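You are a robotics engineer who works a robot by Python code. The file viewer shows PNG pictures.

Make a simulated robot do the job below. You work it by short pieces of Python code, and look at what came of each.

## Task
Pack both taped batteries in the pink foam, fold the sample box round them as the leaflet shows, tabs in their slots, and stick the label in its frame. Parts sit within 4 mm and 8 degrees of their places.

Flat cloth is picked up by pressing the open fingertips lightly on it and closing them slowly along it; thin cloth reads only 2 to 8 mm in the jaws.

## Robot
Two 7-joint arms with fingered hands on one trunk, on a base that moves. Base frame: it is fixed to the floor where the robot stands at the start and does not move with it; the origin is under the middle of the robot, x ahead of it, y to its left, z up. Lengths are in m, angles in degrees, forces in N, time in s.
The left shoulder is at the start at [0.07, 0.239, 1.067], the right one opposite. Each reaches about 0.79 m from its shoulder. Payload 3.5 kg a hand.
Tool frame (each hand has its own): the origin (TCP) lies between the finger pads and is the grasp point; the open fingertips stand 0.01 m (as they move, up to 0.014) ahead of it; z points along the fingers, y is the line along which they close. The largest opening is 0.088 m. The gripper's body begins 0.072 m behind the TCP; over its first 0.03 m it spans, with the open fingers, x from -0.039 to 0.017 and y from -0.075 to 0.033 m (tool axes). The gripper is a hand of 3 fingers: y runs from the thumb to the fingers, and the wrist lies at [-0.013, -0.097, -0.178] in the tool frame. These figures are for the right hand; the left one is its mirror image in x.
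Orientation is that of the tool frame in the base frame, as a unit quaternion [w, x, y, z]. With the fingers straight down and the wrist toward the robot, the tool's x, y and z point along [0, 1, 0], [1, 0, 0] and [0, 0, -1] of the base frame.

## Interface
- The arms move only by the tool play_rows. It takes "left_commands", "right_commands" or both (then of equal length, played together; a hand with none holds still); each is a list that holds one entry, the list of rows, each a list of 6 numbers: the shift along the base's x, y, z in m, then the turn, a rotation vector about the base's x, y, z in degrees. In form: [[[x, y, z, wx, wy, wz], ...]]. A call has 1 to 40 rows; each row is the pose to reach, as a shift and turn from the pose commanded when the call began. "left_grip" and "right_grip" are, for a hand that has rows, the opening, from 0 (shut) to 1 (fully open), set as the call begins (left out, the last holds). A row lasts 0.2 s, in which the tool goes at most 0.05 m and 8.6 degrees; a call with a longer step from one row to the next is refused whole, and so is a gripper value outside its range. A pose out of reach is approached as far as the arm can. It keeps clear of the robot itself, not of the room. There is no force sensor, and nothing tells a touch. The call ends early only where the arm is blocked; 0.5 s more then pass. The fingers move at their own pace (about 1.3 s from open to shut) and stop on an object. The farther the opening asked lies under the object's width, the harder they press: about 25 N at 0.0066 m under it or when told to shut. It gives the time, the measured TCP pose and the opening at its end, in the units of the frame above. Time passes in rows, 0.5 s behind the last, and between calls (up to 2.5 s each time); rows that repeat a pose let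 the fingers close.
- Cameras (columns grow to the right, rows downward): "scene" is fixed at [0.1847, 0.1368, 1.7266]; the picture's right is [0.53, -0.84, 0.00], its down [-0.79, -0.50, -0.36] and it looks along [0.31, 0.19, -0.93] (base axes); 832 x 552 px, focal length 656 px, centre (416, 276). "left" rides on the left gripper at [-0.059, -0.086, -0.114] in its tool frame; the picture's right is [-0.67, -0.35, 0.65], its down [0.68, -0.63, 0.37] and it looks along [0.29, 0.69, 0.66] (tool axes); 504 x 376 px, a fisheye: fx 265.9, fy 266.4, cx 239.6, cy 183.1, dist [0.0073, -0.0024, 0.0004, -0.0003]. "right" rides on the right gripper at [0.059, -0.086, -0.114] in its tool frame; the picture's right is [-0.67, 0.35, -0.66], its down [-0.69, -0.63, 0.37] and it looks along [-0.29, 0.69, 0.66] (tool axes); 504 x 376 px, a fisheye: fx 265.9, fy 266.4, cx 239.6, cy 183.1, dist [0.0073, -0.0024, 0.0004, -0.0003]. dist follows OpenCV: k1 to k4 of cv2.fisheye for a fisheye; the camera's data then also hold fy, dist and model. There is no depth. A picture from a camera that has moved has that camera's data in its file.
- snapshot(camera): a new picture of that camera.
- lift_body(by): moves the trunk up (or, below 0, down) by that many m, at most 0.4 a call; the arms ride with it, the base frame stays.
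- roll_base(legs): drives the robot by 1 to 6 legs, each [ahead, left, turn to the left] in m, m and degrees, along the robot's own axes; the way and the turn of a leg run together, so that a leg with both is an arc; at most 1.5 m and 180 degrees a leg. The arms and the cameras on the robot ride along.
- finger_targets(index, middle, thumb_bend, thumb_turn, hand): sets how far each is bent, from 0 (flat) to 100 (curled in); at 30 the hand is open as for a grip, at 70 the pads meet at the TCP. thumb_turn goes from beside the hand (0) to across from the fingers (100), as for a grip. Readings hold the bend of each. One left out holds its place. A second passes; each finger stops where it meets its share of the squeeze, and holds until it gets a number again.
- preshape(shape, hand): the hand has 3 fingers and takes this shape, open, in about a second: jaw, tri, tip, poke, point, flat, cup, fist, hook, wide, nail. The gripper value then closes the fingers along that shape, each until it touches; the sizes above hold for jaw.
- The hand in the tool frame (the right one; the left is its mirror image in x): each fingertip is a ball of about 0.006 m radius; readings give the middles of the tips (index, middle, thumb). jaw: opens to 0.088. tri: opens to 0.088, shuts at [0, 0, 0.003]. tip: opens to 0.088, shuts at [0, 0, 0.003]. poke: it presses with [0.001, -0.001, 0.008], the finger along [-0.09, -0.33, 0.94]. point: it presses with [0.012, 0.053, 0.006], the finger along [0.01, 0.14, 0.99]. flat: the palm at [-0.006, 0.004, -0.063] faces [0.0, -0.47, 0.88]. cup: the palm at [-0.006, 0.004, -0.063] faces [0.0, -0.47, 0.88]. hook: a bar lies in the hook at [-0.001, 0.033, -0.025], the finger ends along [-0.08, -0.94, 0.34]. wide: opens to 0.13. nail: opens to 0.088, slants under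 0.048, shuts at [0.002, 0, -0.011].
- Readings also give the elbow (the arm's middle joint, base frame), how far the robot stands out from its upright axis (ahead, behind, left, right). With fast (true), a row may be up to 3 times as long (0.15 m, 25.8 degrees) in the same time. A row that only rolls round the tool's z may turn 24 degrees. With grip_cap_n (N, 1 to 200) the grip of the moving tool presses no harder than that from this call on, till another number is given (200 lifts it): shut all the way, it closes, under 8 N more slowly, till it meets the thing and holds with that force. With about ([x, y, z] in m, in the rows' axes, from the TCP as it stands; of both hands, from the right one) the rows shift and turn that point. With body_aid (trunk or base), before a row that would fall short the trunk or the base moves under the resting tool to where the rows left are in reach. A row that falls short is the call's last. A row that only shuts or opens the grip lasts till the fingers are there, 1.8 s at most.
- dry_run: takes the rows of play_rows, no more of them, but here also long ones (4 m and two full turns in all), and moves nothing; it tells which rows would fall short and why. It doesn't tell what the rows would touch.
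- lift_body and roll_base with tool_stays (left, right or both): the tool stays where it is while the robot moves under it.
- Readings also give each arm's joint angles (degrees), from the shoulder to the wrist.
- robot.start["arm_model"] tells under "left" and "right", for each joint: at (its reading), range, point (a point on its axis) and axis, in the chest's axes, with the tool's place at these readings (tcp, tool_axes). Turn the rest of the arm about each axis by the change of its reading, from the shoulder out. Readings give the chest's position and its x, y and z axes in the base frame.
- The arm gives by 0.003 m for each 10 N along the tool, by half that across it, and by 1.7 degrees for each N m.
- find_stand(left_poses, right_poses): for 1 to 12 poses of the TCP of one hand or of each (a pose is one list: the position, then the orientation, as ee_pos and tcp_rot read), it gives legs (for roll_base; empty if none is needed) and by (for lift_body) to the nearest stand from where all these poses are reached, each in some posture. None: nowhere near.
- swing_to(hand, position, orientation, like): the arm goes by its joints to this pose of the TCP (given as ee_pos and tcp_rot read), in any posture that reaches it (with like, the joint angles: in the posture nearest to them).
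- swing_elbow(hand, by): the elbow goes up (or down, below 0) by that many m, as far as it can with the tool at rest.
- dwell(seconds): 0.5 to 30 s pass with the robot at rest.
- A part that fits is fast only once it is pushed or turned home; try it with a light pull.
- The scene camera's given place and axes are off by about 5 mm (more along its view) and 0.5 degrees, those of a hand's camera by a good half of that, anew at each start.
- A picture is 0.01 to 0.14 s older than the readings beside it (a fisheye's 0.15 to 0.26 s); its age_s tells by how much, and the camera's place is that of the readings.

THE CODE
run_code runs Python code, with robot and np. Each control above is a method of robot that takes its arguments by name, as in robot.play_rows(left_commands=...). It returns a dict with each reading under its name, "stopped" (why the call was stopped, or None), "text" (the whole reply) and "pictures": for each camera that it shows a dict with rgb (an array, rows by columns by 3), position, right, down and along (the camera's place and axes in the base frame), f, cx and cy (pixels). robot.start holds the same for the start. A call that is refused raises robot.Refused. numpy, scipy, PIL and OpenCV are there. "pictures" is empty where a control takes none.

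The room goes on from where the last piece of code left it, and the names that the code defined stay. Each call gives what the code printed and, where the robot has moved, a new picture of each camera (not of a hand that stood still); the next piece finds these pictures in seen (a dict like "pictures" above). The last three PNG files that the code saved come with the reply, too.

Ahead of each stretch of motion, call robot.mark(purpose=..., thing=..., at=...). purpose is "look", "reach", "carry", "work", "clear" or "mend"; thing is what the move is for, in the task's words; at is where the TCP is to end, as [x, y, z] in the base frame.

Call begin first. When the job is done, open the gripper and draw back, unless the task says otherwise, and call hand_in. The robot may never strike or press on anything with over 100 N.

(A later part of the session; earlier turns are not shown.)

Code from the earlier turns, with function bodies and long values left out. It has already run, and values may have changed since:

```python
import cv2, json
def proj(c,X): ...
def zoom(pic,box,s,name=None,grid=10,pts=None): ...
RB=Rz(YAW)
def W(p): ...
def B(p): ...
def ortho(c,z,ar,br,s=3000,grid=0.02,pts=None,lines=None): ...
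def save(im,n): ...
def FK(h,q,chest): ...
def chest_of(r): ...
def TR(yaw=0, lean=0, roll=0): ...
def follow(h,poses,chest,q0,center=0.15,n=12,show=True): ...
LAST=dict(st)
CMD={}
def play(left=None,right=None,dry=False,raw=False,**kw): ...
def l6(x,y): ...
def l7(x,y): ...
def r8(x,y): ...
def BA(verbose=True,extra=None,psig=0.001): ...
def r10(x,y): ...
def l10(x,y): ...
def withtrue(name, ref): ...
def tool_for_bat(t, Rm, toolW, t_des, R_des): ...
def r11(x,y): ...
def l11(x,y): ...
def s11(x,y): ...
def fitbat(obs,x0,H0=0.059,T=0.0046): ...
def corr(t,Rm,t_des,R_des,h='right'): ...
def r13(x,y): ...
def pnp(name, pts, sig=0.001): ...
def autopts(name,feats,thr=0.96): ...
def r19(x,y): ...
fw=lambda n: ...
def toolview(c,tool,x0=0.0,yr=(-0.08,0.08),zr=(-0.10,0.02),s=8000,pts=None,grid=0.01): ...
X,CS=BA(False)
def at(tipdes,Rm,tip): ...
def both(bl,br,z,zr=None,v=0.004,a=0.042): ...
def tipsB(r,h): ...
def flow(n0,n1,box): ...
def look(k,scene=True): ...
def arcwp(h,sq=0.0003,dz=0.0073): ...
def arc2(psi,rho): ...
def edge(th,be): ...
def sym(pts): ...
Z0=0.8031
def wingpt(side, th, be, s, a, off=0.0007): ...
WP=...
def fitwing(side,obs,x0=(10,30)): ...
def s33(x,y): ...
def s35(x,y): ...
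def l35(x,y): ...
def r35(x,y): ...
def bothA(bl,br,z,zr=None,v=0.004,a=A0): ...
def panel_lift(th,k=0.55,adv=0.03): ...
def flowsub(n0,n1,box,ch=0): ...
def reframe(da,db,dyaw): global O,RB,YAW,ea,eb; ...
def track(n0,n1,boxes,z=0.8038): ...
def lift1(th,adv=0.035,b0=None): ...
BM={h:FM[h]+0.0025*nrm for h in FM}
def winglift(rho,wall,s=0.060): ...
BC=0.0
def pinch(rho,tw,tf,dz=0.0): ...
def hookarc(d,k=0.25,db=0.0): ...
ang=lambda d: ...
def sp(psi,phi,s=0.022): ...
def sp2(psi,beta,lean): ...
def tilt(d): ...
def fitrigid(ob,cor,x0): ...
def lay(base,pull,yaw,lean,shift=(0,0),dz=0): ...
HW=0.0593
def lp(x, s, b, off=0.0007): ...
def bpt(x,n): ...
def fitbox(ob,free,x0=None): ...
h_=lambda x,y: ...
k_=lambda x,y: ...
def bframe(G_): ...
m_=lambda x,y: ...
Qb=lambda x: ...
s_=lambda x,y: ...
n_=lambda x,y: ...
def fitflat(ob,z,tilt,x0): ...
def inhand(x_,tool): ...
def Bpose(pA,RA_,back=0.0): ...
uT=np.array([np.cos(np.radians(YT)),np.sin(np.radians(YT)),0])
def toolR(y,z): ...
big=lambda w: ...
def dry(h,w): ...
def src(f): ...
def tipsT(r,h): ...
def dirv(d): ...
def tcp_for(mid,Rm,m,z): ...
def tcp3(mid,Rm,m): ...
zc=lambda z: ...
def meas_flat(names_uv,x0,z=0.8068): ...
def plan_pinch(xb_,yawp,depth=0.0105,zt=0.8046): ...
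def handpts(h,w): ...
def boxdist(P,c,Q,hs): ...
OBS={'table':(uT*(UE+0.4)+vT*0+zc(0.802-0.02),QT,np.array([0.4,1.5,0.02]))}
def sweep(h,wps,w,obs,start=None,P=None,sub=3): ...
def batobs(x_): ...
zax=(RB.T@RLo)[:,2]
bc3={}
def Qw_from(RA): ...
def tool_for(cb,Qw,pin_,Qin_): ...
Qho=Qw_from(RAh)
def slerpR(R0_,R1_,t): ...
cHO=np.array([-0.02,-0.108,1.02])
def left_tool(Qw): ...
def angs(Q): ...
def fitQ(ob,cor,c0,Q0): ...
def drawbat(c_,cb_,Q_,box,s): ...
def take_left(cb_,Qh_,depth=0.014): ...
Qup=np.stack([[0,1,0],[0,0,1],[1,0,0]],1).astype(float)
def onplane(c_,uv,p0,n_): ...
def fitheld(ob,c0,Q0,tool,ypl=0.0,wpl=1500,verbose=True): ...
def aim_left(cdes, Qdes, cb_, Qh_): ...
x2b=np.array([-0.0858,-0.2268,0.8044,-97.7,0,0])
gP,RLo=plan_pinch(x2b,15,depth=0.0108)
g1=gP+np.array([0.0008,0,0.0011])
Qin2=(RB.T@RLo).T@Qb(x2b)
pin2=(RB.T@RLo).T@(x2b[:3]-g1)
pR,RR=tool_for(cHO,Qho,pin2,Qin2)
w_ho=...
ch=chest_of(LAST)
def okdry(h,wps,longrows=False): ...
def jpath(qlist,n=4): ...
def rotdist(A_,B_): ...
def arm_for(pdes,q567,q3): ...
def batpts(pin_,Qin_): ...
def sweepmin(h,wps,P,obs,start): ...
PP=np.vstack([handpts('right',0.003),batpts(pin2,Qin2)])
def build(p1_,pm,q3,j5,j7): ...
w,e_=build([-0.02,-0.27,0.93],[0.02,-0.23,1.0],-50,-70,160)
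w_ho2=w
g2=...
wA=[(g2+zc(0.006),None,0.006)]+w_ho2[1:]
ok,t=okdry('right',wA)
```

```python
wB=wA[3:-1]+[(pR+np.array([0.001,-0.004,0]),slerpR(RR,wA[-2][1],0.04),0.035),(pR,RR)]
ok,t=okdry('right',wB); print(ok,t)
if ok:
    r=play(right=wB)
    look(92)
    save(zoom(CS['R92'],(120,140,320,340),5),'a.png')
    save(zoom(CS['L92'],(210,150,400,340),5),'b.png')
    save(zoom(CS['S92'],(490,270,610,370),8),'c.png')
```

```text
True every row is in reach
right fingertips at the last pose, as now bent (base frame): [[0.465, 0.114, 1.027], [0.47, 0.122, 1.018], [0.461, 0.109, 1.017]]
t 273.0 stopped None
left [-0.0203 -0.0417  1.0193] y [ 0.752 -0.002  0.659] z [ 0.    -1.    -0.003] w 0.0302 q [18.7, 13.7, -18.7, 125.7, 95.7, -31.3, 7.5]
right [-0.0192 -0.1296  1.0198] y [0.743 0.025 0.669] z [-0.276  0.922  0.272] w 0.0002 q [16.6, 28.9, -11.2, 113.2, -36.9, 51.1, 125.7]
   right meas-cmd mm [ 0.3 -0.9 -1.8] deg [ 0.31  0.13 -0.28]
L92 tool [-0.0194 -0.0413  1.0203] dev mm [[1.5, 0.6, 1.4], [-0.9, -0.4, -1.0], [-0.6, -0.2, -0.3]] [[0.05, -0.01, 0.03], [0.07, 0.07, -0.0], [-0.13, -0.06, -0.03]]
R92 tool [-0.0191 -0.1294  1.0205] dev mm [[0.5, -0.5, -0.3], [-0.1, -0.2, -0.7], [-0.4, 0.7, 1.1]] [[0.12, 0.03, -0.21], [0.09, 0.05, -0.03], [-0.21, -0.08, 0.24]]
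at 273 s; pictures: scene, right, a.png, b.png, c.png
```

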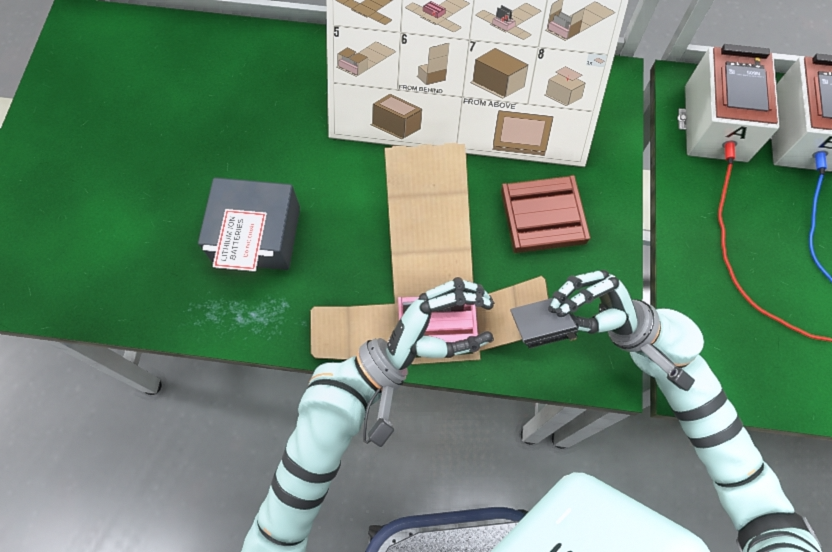

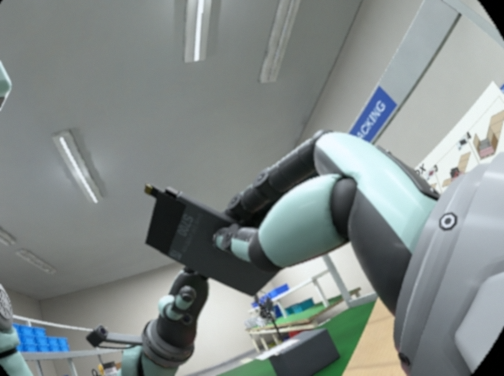

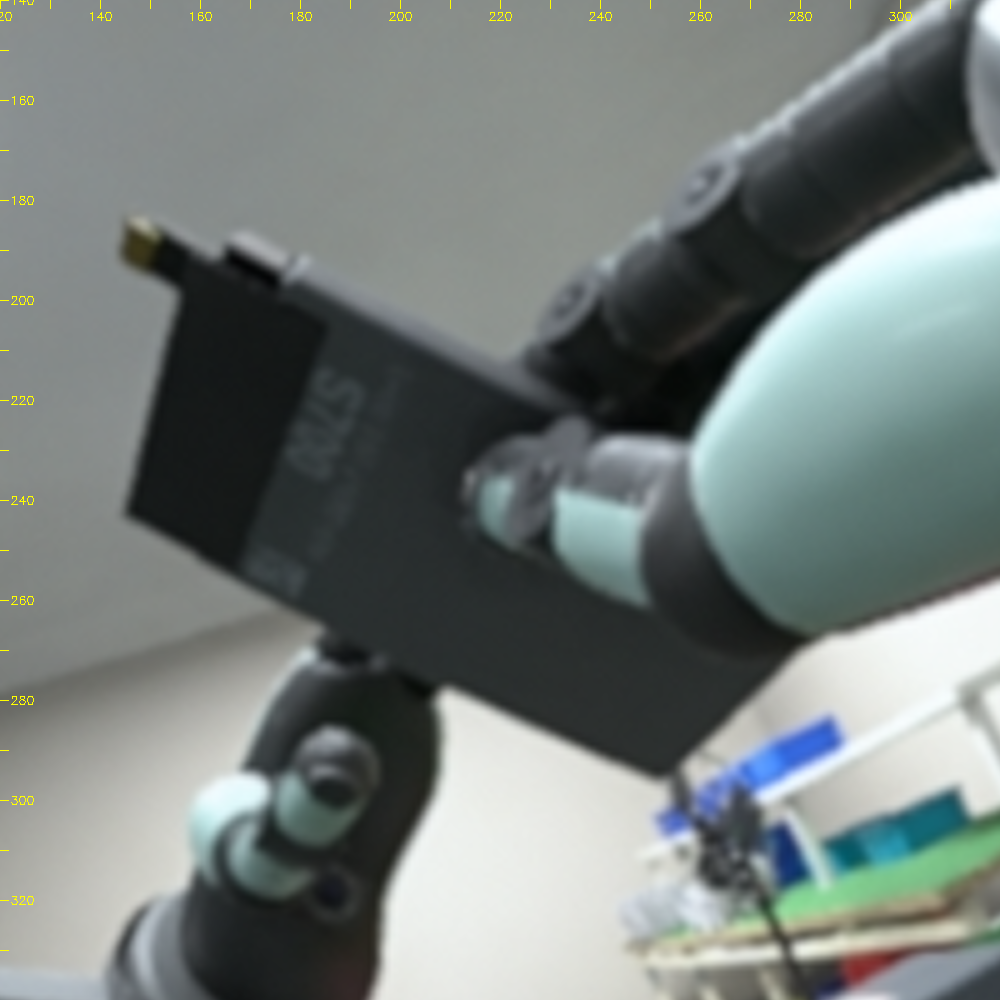

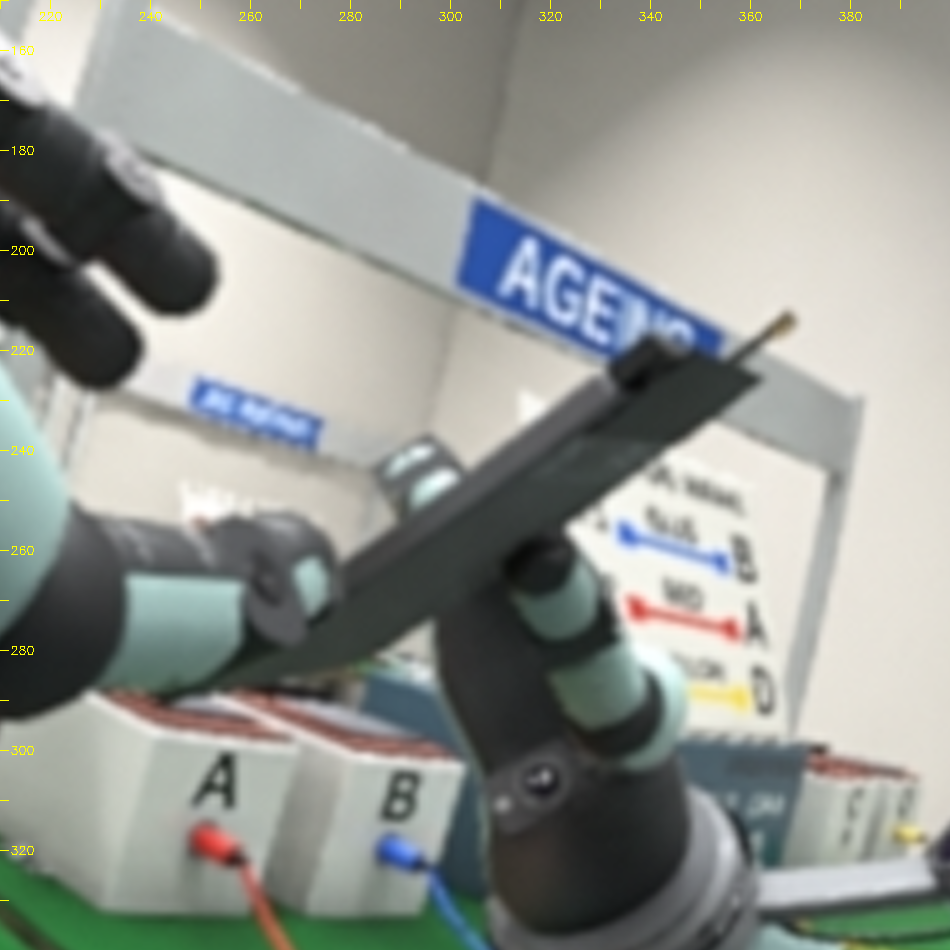

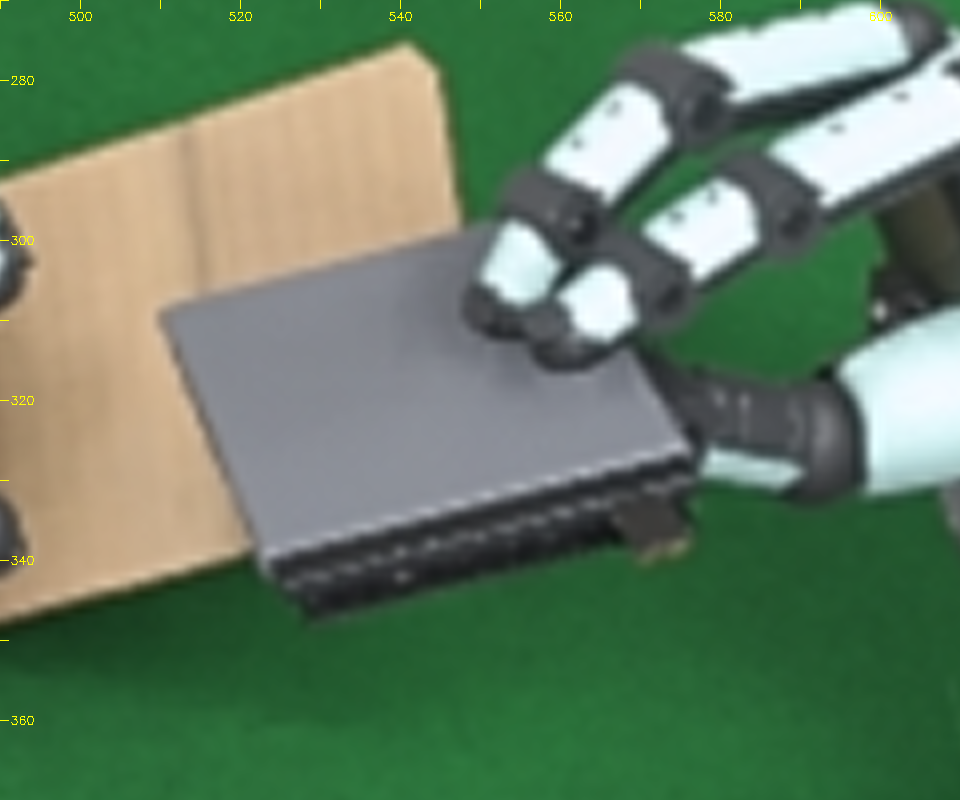

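```python
cS,cR,cL=CS['S92'],CS['R92'],CS['L92']
ob=[(cS,'TN+',(509.7,309.3)),(cS,'TT+',(523.3,340.0)),(cS,'BT+',(576.5,326.0)),(cR,'TN-',(252.3,296.0)),(cR,'FT',(145,243)),(cR,'BTt+',(168.5,186)),(cL,'TTt+',(340,216.5)),(cL,'TT+',(330,225)),(cL,'FB',(362.5,225.3))]
cb,Qh=fitQ(ob,bc3,cHO,RB.T@Qho); print(np.round(Qh,3))
save(np.hstack([drawbat(cR,cb,Qh,(130,160,300,320),4),drawbat(cL,cb,Qh,(220,160,390,320),4)]),'a.png')
pL,RL=take_left(cb,Qh); print(np.round(pL,4))
wt=[(pL+Qh[:,1]*0.028,RL,0.02),(pL+Qh[:,1]*0.004,RL,0.014),(pL,RL)]
sweep('left',wt,0.03,{'bat':(cb-Qh[:,0]*0.004,Qh,np.array([0.042,0.0295,0.0024]))})
print(okdry('left',wt))
```

```text
[-0.0211 -0.1078  1.0149 -7.8863 -4.1601  8.6036] [-0.1 -1.  -0.4 -0.1 -0.7  0.3  0.8  1.1  0.   0.6  0.9 -0.6  0.3 -0.2  0.6 -1.   1.2  0.2]
[[ 0.713 -0.144  0.686]
 [ 0.003  0.979  0.202]
 [-0.701 -0.142  0.699]]
[-0.0247 -0.0895  1.0142]
  bat        11.3 mm at TCP [-0.025 -0.089  1.014] pt [-0.    -0.021  0.003]
(True, 'every row is in reach\nleft fingertips at the last pose, as now bent (base frame): [[0.447, 0.149, 1.032], [0.455, 0.155, 1.022], [0.431, 0.127, 0.999]]')
at 273 s; pictures: scene, a.png
```

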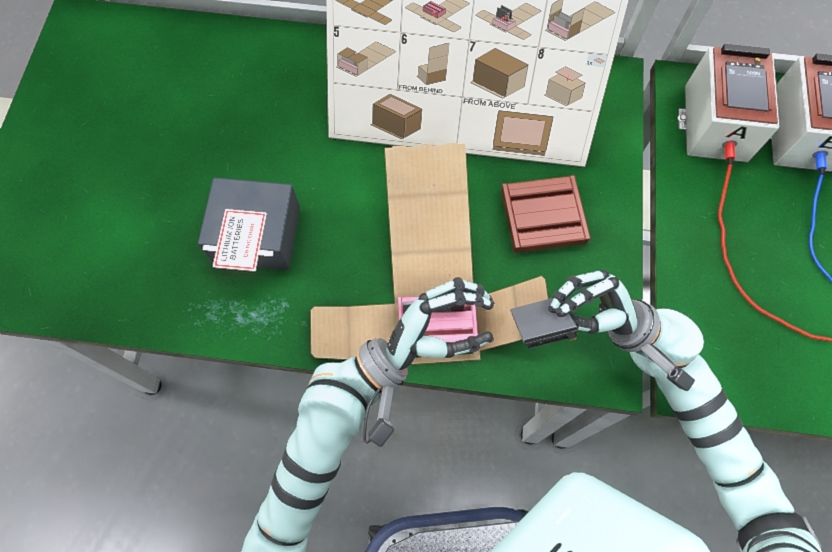

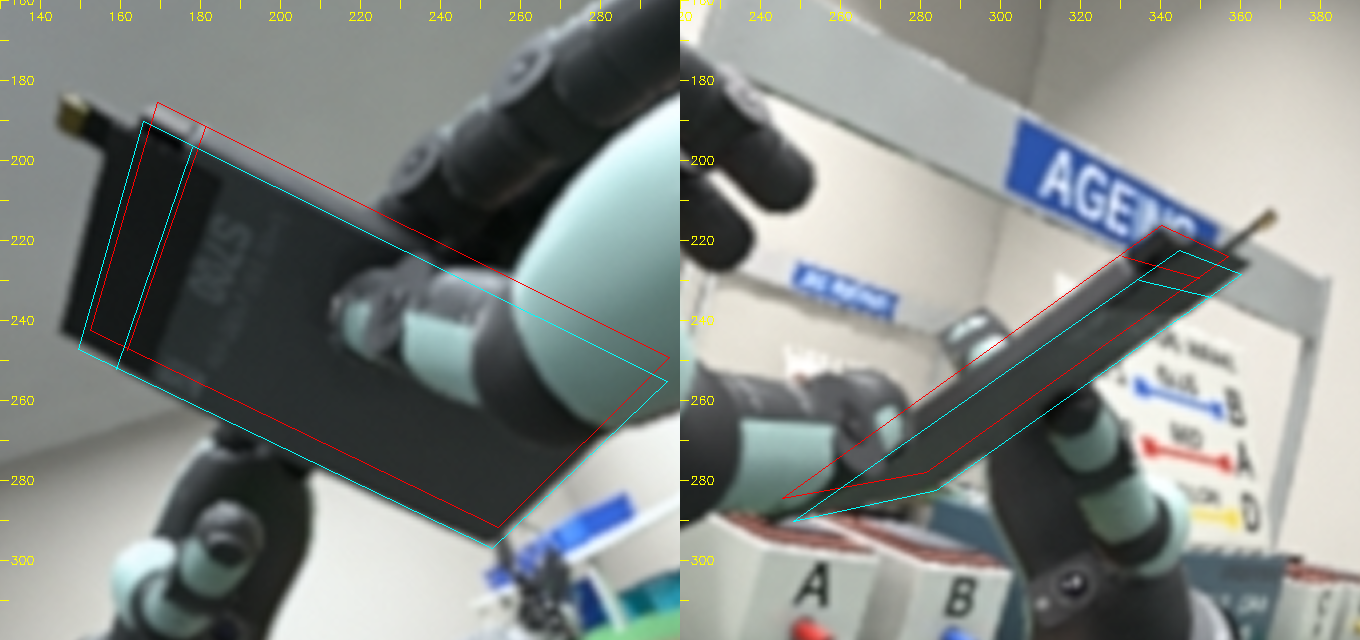

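```python
pL,RL=take_left(cb,Qh,depth=0.0115)
robot.mark(purpose='reach',thing='battery 2 (left hand takes its top edge)',at=W(pL).tolist())
r=play(left=[(pL+Qh[:,1]*0.028,RL,0.02),(pL,RL,0.014)])
r=play(left=[(pL,None)],left_grip=0.0,grip_cap_n=20)
T=tipsB(r,'left'); print('tips in battery frame',np.round((T-cb)@Qh,4))
look(93)
save(np.hstack([zoom(CS['R93'],(130,160,300,320),4),zoom(CS['L93'],(200,140,370,300),4)]),'a.png')
```

```text
t 274.3 stopped None
left [-0.0237 -0.0855  1.0158] y [0.686 0.199 0.7  ] z [ 0.143 -0.98   0.139] w 0.0302 q [14.7, 4.8, -28.7, 120.9, 110.2, -16.7, -31.2]
right [-0.0192 -0.1301  1.0202] y [0.743 0.022 0.669] z [-0.273  0.923  0.272] w 0.0002 q [16.6, 28.9, -11.1, 113.2, -37.0, 51.1, 125.9]
   left meas-cmd mm [1.4 1.6 1.9] deg [ 0.16 -0.05 -0.08]
t 276.2 stopped None
left [-0.0238 -0.0853  1.016 ] y [0.687 0.198 0.699] z [ 0.141 -0.98   0.139] w 0.0 q [14.7, 4.8, -28.7, 120.9, 110.2, -16.7, -31.1]
right [-0.0191 -0.1298  1.0202] y [0.743 0.022 0.669] z [-0.273  0.923  0.272] w 0.0002 q [16.6, 28.9, -11.1, 113.2, -37.0, 51.0, 125.9]
   left meas-cmd mm [1.3 1.8 2.1] deg [ 0.15  0.02 -0.17]
tips in battery frame [[-0.0058  0.0197  0.0077]
 [ 0.0092  0.019   0.0076]
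 [-0.0028  0.0201 -0.0031]]
L93 tool [-0.0239 -0.0861  1.0152] dev mm [[1.0, 0.1, 0.5], [0.1, 0.8, 0.8], [-1.1, -0.9, -1.3]] [[0.07, -0.1, 0.04], [0.04, 0.06, -0.1], [-0.11, 0.04, 0.06]]
R93 tool [-0.019  -0.1295  1.0207] dev mm [[0.7, -0.5, -0.4], [-0.1, -0.4, -0.5], [-0.6, 0.8, 0.9]] [[0.04, 0.04, -0.15], [0.13, 0.04, -0.16], [-0.17, -0.08, 0.31]]
at 276 s; pictures: scene, left, a.png
```

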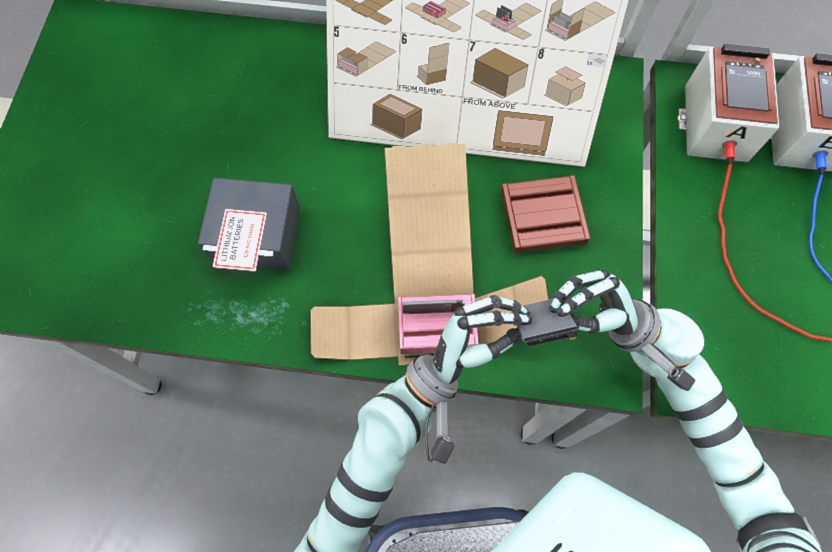

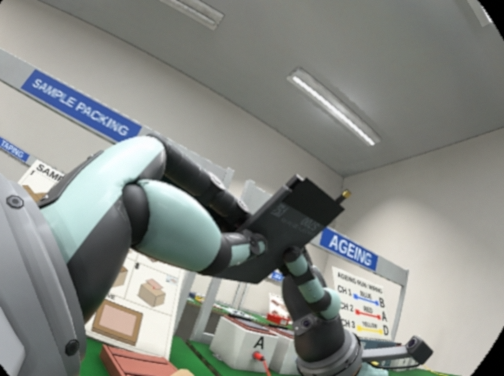

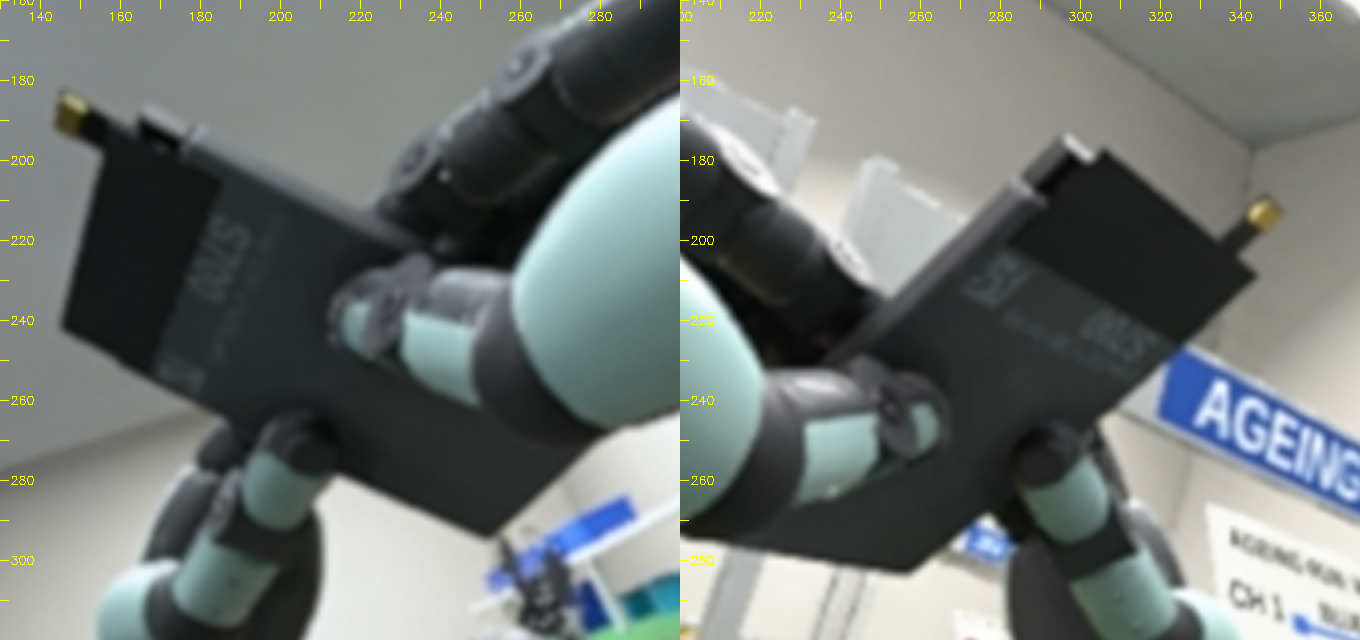

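```python
def wingtip(side,th,be,s,a,gap):
    # fingertip centre on the outer face of the wing
    return wingpt(side,th,be,s,a,off=-gap)
def longpt(th,be,s,b,gap):
    t1,t2=np.radians(th),np.radians(th+be)
    if s<=0.074: q=np.array([np.cos(t1),np.sin(t1)])*s+gap*np.array([np.sin(t1),-np.cos(t1)])
    else: q=np.array([np.cos(t1),np.sin(t1)])*0.074+np.array([np.cos(t2),np.sin(t2)])*(s-0.074)+gap*np.array([np.sin(t2),-np.cos(t2)])
    return np.array([0.083+q[0],b,Z0+q[1]])
print(BC,Z0,HW,WP)
Rf=TR(90,-10); Rg=TR(90,-27)
mR=BM['right']
zR=(RB.T@CMD['right'][1])[:,2]; pr0=B(CMD['right'][0])
seq=[(pr0-zR*0.035+zc(0.004),CMD['right'][1]),(np.array([0.02,-0.22,1.0]),slerpR(CMD['right'][1],Rf,0.35)),(at((0.07,-0.20,0.95),Rf,mR),Rf)]
seq+=[(at(wingtip(-1,40,6,0.112,0.07,0.012),Rf,mR),Rf)]+[(at(wingtip(-1,th,be,0.112,0.07,0.006),Rf,mR),Rf) for th,be in((65,18),(90,20),(90,55),(90,90))]
seq+=[(at((0.09,-0.10,0.92),Rf,mR),Rf),(at((0.2,-0.09,0.85),Rg,mR),Rg)]+[(at(longpt(th,be,0.13,-0.035,0.008),Rg,mR),Rg) for th,be in((35,-17),(60,0),(90,5),(90,50),(90,90))]
dry('right',seq)
ch=chest_of(LAST)
qs=follow('right',[(W(p[0]),p[1]) for p in seq],ch,LAST['right_joint angles'])
```

```text
0.0 0.8031 0.0593 {'cF': (0.0705, 0.0015), 'cB': (0.0705, 0.0822), 'e1F': (0.1215, 0.0036), 'e2F': (0.1267, 0.0094), 'e1B': (0.1215, 0.08), 'e2B': (0.1267, 0.0743)}
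every row is in reach
right fingertips at the last pose, as now bent (base frame): [[0.477, 0.153, 0.829], [0.489, 0.162, 0.829], [0.488, 0.148, 0.825]]
right [-0.0097 -0.1609  1.0163] [ 18.  39. -15. 109. -22.  54. 115.] err 0.0001 worst 0.0001 elbow [-0.28 -0.45  0.86] w [-0.19 -0.42  0.85]
right [ 0.02 -0.22  1.  ] [ 37.  67. -29.  95. -27.  75.  97.] err 0.0000 worst 0.0000 elbow [-0.22 -0.53  0.99] w [-0.12 -0.51  0.98]
right [ 0.0613 -0.2843  0.9194] [ 64.  81. -53.  96. -69.  77.  88.] err 0.0000 worst 0.0000 elbow [-0.19 -0.53  1.1 ] w [-0.09 -0.51  1.09]
right [ 0.0613 -0.2343  0.8393] [ 62.  72. -59.  96. -71.  64.  93.] err 0.0001 worst 0.0001 elbow [-0.16 -0.51  1.06] w [-0.07 -0.48  1.03]
right [ 0.0613 -0.1836  0.8768] [ 70.  70. -63. 101. -73.  61. 105.] err 0.0001 worst 0.0001 elbow [-0.14 -0.5   1.07] w [-0.06 -0.45  1.06]
right [ 0.0613 -0.1343  0.884 ] [ 76.  65. -67. 101. -75.  56. 114.] err 0.0001 worst 0.0001 elbow [-0.11 -0.47  1.08] w [-0.04 -0.42  1.06]
right [ 0.0613 -0.1123  0.8717] [ 78.  62. -71. 101. -76.  52. 117.] err 0.0001 worst 0.0001 elbow [-0.1  -0.46  1.08] w [-0.03 -0.4   1.06]
right [ 0.0613 -0.1013  0.849 ] [ 78.  59. -74.  99. -75.  49. 117.] err 0.0001 worst 0.0001 elbow [-0.1  -0.45  1.07] w [-0.03 -0.39  1.05]
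right [ 0.0813 -0.1843  0.8894] [ 78.  69. -70.  96. -67.  61. 100.] err 0.0001 worst 0.0001 elbow [-0.13 -0.49  1.1 ] w [-0.04 -0.45  1.08]
right [ 0.1913 -0.1617  0.7961] [ 73.  37. -66.  34. -56.  85.  54.] err 0.0001 worst 0.0001 elbow [-0.07 -0.36  1.  ] w [ 0.02 -0.37  0.97]
right [ 0.1906 -0.1067  0.8013] [ 74.  34. -65.  39. -56.  77.  62.] err 0.0000 worst 0.0001 elbow [-0.06 -0.34  1.  ] w [ 0.03 -0.34  0.97]
right [ 0.1462 -0.1067  0.8578] [ 72.  49. -64.  70. -55.  63.  81.] err 0.0001 worst 0.0002 elbow [-0.08 -0.42  1.02] w [ 0.   -0.39  1.  ]
right [ 0.0774 -0.1067  0.8797] [ 69.  61. -64.  94. -54.  50.  94.] err 0.0001 worst 0.0001 elbow [-0.12 -0.47  1.04] w [-0.04 -0.42  1.02]
right [ 0.0365 -0.1067  0.8653] [ 66.  65. -67. 104. -52.  42.  96.] err 0.0000 worst 0.0000 elbow [-0.13 -0.49  1.04] w [-0.06 -0.43  1.02]
right [ 0.0183 -0.1067  0.8312] [ 63.  64. -69. 105. -51.  37.  93.] err 0.0000 worst 0.0000 elbow [-0.14 -0.49  1.03] w [-0.07 -0.43  1.  ]
at 276 s; pictures: scene
```

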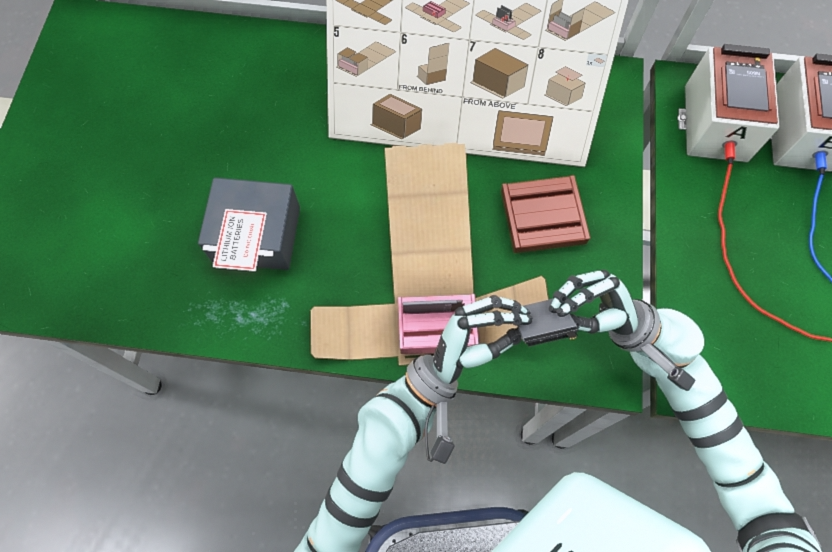

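```python
robot.mark(purpose='clear',thing='battery 2 (right hand lets go)',at=W(seq[0][0]).tolist())
r=play(right=[(pr0,None),(pr0,None),(pr0-zR*0.035+zc(0.008),None,0.018)],right_grip=0.45,grip_cap_n=200)
RL=CMD['left'][1]
wl=[(np.array([-0.005,-0.03,1.01]),slerpR(RL,TR(0,0),0.3),0.03),(np.array([0.016,0.005,0.96]),slerpR(RL,TR(0,0),0.85),0.03),(np.array([0.021,0.011,0.908]),TR(0,0),0.025),(np.array([0.021,0.011,0.905]),None)]
wr=[(seq[1][0]+zc(0.005),seq[1][1],0.035),(seq[2][0],seq[2][1],0.035)]
sweep('right',wr,0.04,{k:OBS[k] for k in('table','wingR')})
pinL2=np.array([0.0,0,0.021]); QinL2=np.array([[1,0,0],[0,0,1],[0,-1,0.]])
sweep('left',wl,0.003,{k:OBS[k] for k in('wingR','bat1','foam')},P=np.vstack([handpts('left',0.003),batpts(pinL2,QinL2)]))
play(left=wl,right=wr,dry=True)
look(94)
save(zoom(CS['L94'],(180,140,370,320),5),'a.png')
```

```text
t 278.7 stopped None
left [-0.0237 -0.0854  1.0156] y [0.685 0.197 0.701] z [ 0.142 -0.98   0.137] w 0.0 q [14.7, 5.0, -28.7, 120.9, 110.1, -16.6, -31.0]
right [-0.0083 -0.1622  1.0173] y [0.743 0.022 0.669] z [-0.273  0.923  0.272] w 0.0388 q [16.5, 31.7, -7.8, 110.0, -35.2, 56.3, 125.0]
   right meas-cmd mm [ 1.5 -1.3 -3. ] deg [ 0.31  0.12 -0.47]
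  table      46.9 mm at TCP [-0.01  -0.161  1.02 ] pt [-0.013 -0.097 -0.178]
  wingR      69.6 mm at TCP [-0.01  -0.161  1.02 ] pt [-0.027 -0.06  -0.09 ]
  wingR      -6.5 mm at TCP [0.019 0.008 0.934] pt [-0.06  0.    0.05]
  bat1       25.9 mm at TCP [0.019 0.009 0.925] pt [0.038 0.    0.05 ]
  foam       12.0 mm at TCP [0.021 0.011 0.905] pt [-0.06  0.    0.05]
17 rows every row is in reach
left fingertips at the last pose, as now bent (base frame): [[0.422, 0.247, 0.902], [0.414, 0.257, 0.901], [0.409, 0.244, 0.903]]
right fingertips at the last pose, as now bent (base frame): [[0.605, 0.054, 0.919], [0.617, 0.062, 0.919], [0.641, 0.015, 0.911]]
L94 tool [-0.0238 -0.0861  1.0149] dev mm [[1.0, 0.2, 0.3], [0.2, 0.8, 0.7], [-1.2, -0.9, -1.0]] [[0.07, -0.03, 0.02], [0.12, -0.03, -0.08], [-0.19, 0.06, 0.06]]
R94 tool [-0.0085 -0.1617  1.0187] dev mm [[1.0, -0.3, -0.3], [0.2, -0.5, -1.4], [-1.2, 0.8, 1.7]] [[0.12, -0.07, -0.06], [0.09, 0.1, -0.21], [-0.21, -0.03, 0.27]]
at 279 s; pictures: scene, right, a.png
```

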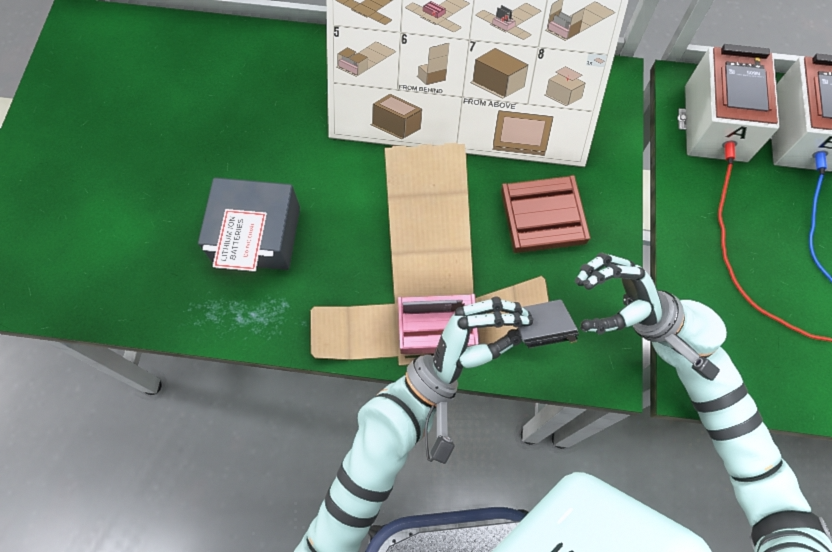

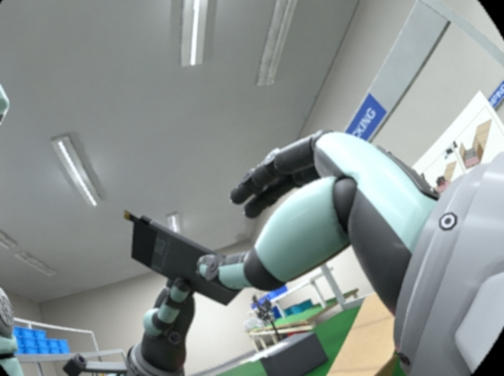

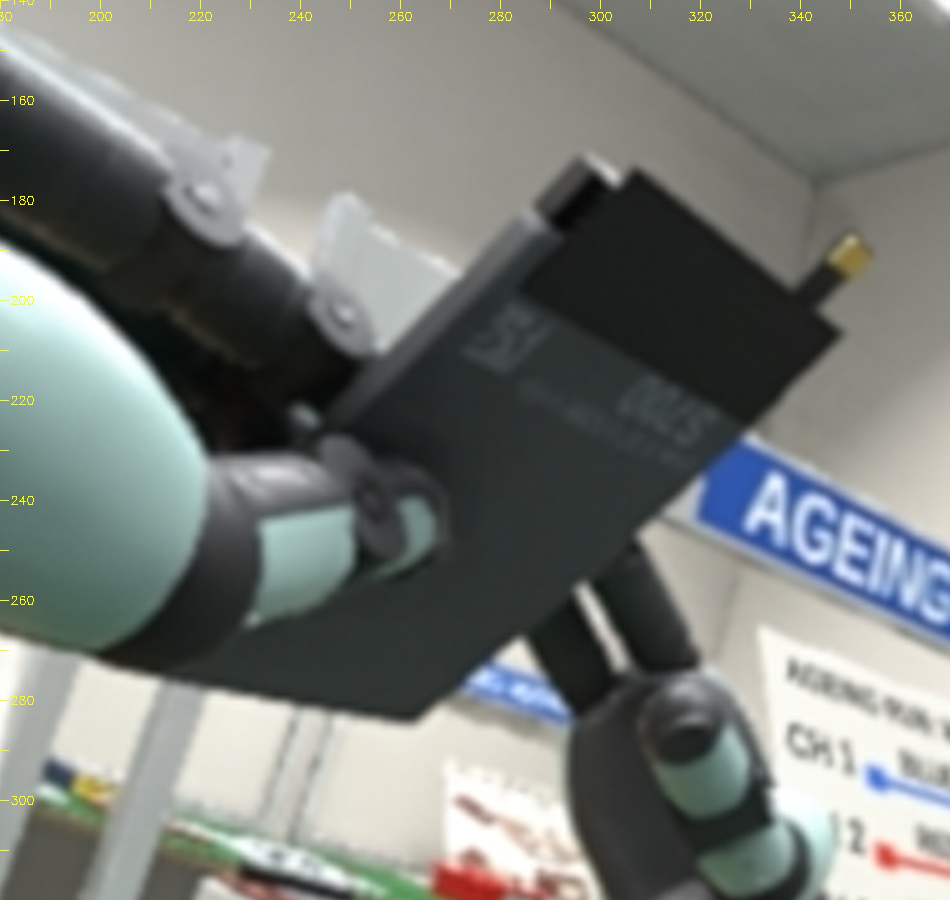

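```python
robot.mark(purpose='carry',thing='battery 2 (to the front slot of the foam)',at=W(np.array([0.022,0.010,0.862])).tolist())
wr=wr+[(seq[2][0]+np.array([0,0,-0.002]),None)]
r=play(left=wl,right=wr)
look(95)
save(zoom(CS['L95'],(160,140,420,376),4.2),'a.png')
u0=proj(CS['R95'],W(np.array([0.03,0,0.85]))); print(u0)
save(zoom(CS['R95'],(int(u0[0])-60,max(0,int(u0[1])-55),int(u0[0])+60,max(0,int(u0[1])-55)+110),8,grid=5),'b.png')
save(ortho(CS['L95'],0.8385,(-0.02,0.10),(-0.07,0.07),s=7500,grid=0.01),'c.png')
```

```text
t 282.9 stopped None
left [0.0219 0.0114 0.9062] y [1.    0.001 0.004] z [ 0.004  0.002 -1.   ] w 0.0 q [65.0, 29.1, -46.5, 124.5, 92.2, -150.6, 135.8]
right [ 0.0621 -0.2861  0.917 ] y [0.    0.984 0.179] z [-0.008  0.179 -0.984] w 0.0388 q [48.7, 71.8, -28.0, 95.2, -86.5, 90.3, 90.3]
   left meas-cmd mm [0.9 0.4 1.2] deg [ 0.1  -0.2   0.04]
   right meas-cmd mm [ 0.8 -1.8 -0.4] deg [0.31 0.44 0.08]
L95 tool [0.0224 0.0112 0.9058] dev mm [[1.8, 0.1, 0.5], [-0.5, 0.1, 0.4], [-1.4, -0.2, -0.8]] [[0.03, -0.08, -0.09], [0.04, -0.06, 0.06], [-0.07, 0.14, 0.02]]
R95 tool [ 0.0619 -0.2853  0.9169] dev mm [[0.4, -0.2, -0.6], [0.2, -0.8, 0.1], [-0.6, 1.0, 0.5]] [[0.2, 0.04, 0.0], [0.05, 0.2, 0.04], [-0.25, -0.24, -0.04]]
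[234.5118 105.2708]
at 283 s; pictures: scene, right, left, a.png, b.png, c.png
```

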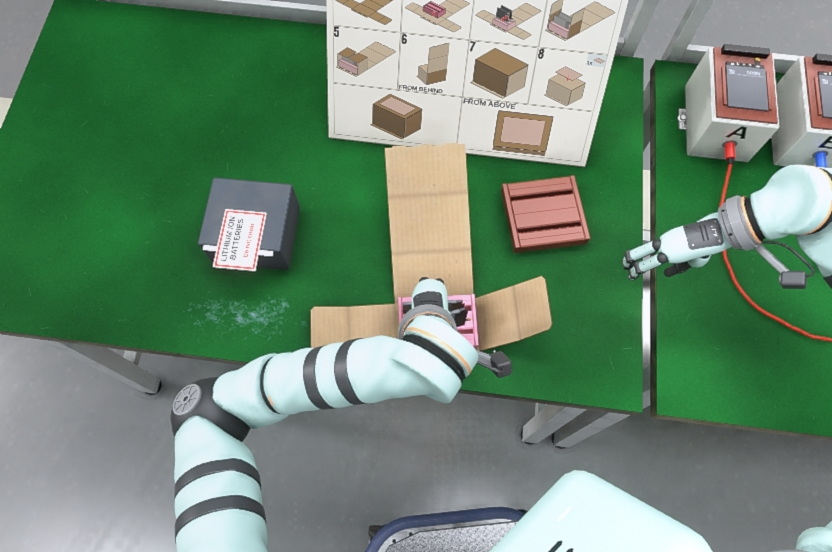

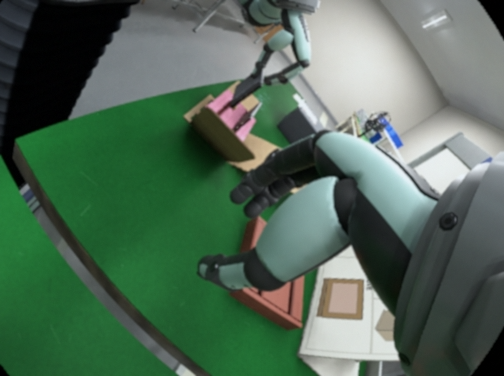

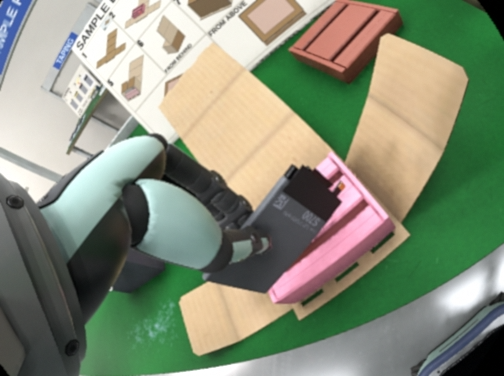

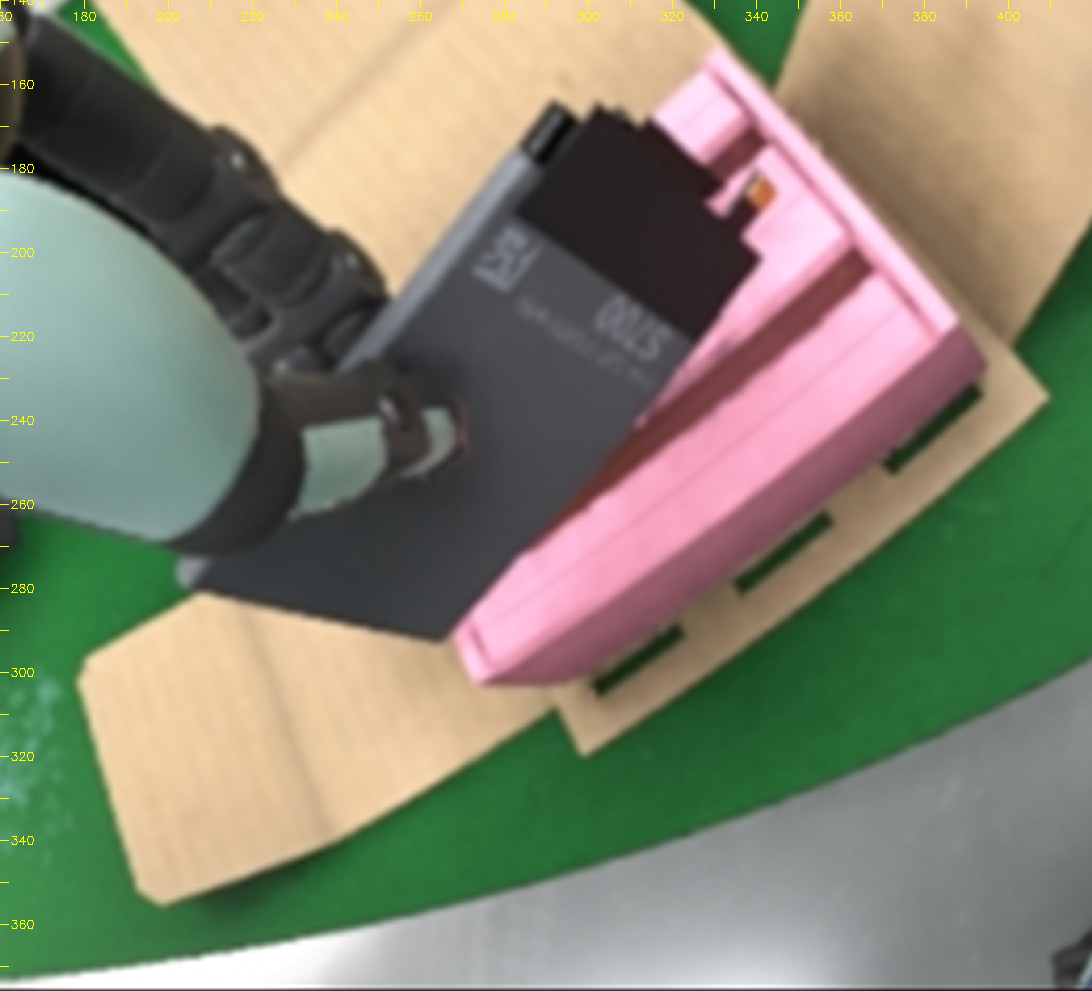

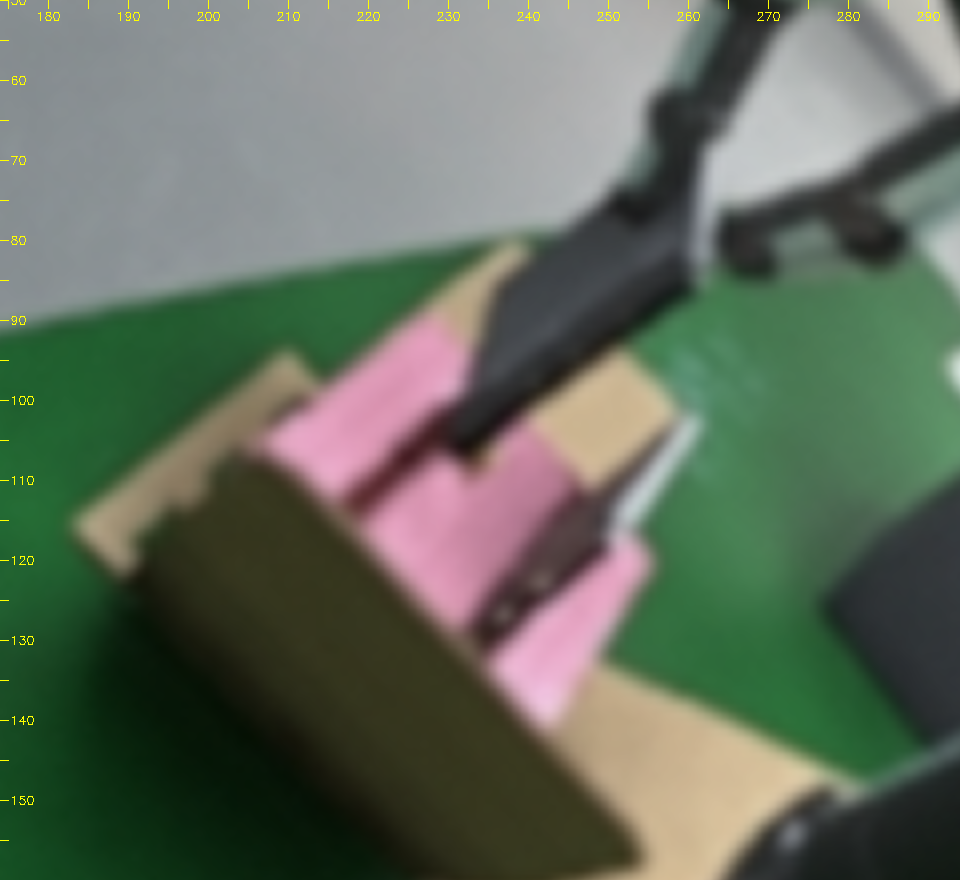

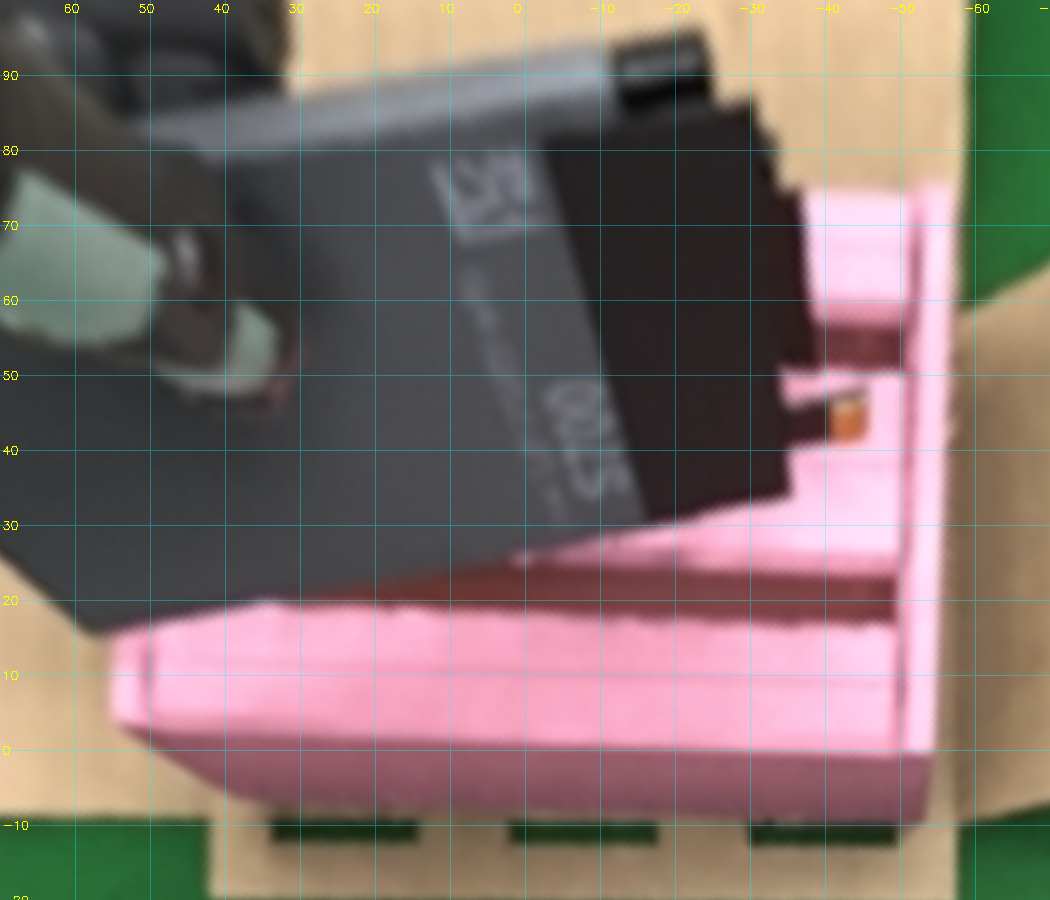

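```python
cL,cR=CS['L95'],CS['R95']
print(np.round(tipsT(LAST,'left'),4))
obL=[(cL,'TN-',(204.7,280.3)),(cL,'TN+',(202,275.5)),(cL,'BN-',(265.3,292.7)),(cL,'TT+',(283.5,176)),(cL,'TT-',(289.7,180.7)),(cL,'TTt+',(292,163.7)),(cL,'FT',(302.5,164.5),0.7),(cL,'FB',(341.3,202),0.7)]
obR=[(cR,'BN-',(236,86),0.7),(cR,'FB',(231,107),0.5)]
for ob in (obL,obL+obR):
    cb,Qh=fitheld(ob,np.array([0.02,0.01,0.886]),Qup,cL['tool'],wpl=700)
    print('   BN',np.round(cb+Qh@np.array([0.0378,-0.0295,0]),4),'BT',np.round(cb+Qh@np.array([-0.0456,-0.0295,0]),4))
F=np.array([[0.003,0.055,0.8385],[-0.001,-0.0547,0.8385],[0.0755,-0.0567,0.8385],[0.0795,0.053,0.8385],[0.0238,0.0485,0.837],[0.0205,-0.0495,0.837]])
im=drawbat(cR,cb,Qh,(195,65,275,145),9)
for p in (proj(cR,W(F))-[195,65])*9: cv2.circle(im,tuple(np.round(p).astype(int)),3,(0,0,255),-1)
save(np.hstack([drawbat(cL,cb,Qh,(180,140,360,320),4),im]),'a.png')
```

```text
[[-0.0035  0.0049  0.0037]
 [ 0.0072  0.0023  0.0033]
 [-0.002  -0.0073  0.0023]]
[ 0.0198  0.0117  0.8827  1.5787  2.7368 11.1764] [ 0.7  0.3  0.5 -0.6 -0.9  0.1 -0.1 -0.  -1.2 -0.7  0.2  1.   0.5 -0.4  0.5 -0.1  1.1]
   BN [0.011  0.0494 0.8544] BT [ 0.0271 -0.0324  0.8517]
[ 0.0196  0.0116  0.8831  1.4278  2.5348 10.9864] [ 0.4  0.4  0.2 -0.5 -1.  -0.1 -0.1 -0.1 -1.3 -0.7  0.2  0.9  0.5 -0.4  0.6 -0.2 -0.6  0.2 -1.6  1.1  1.3]
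   BN [0.0111 0.0493 0.8547] BT [ 0.0269 -0.0326  0.8523]
at 283 s; pictures: a.png
```

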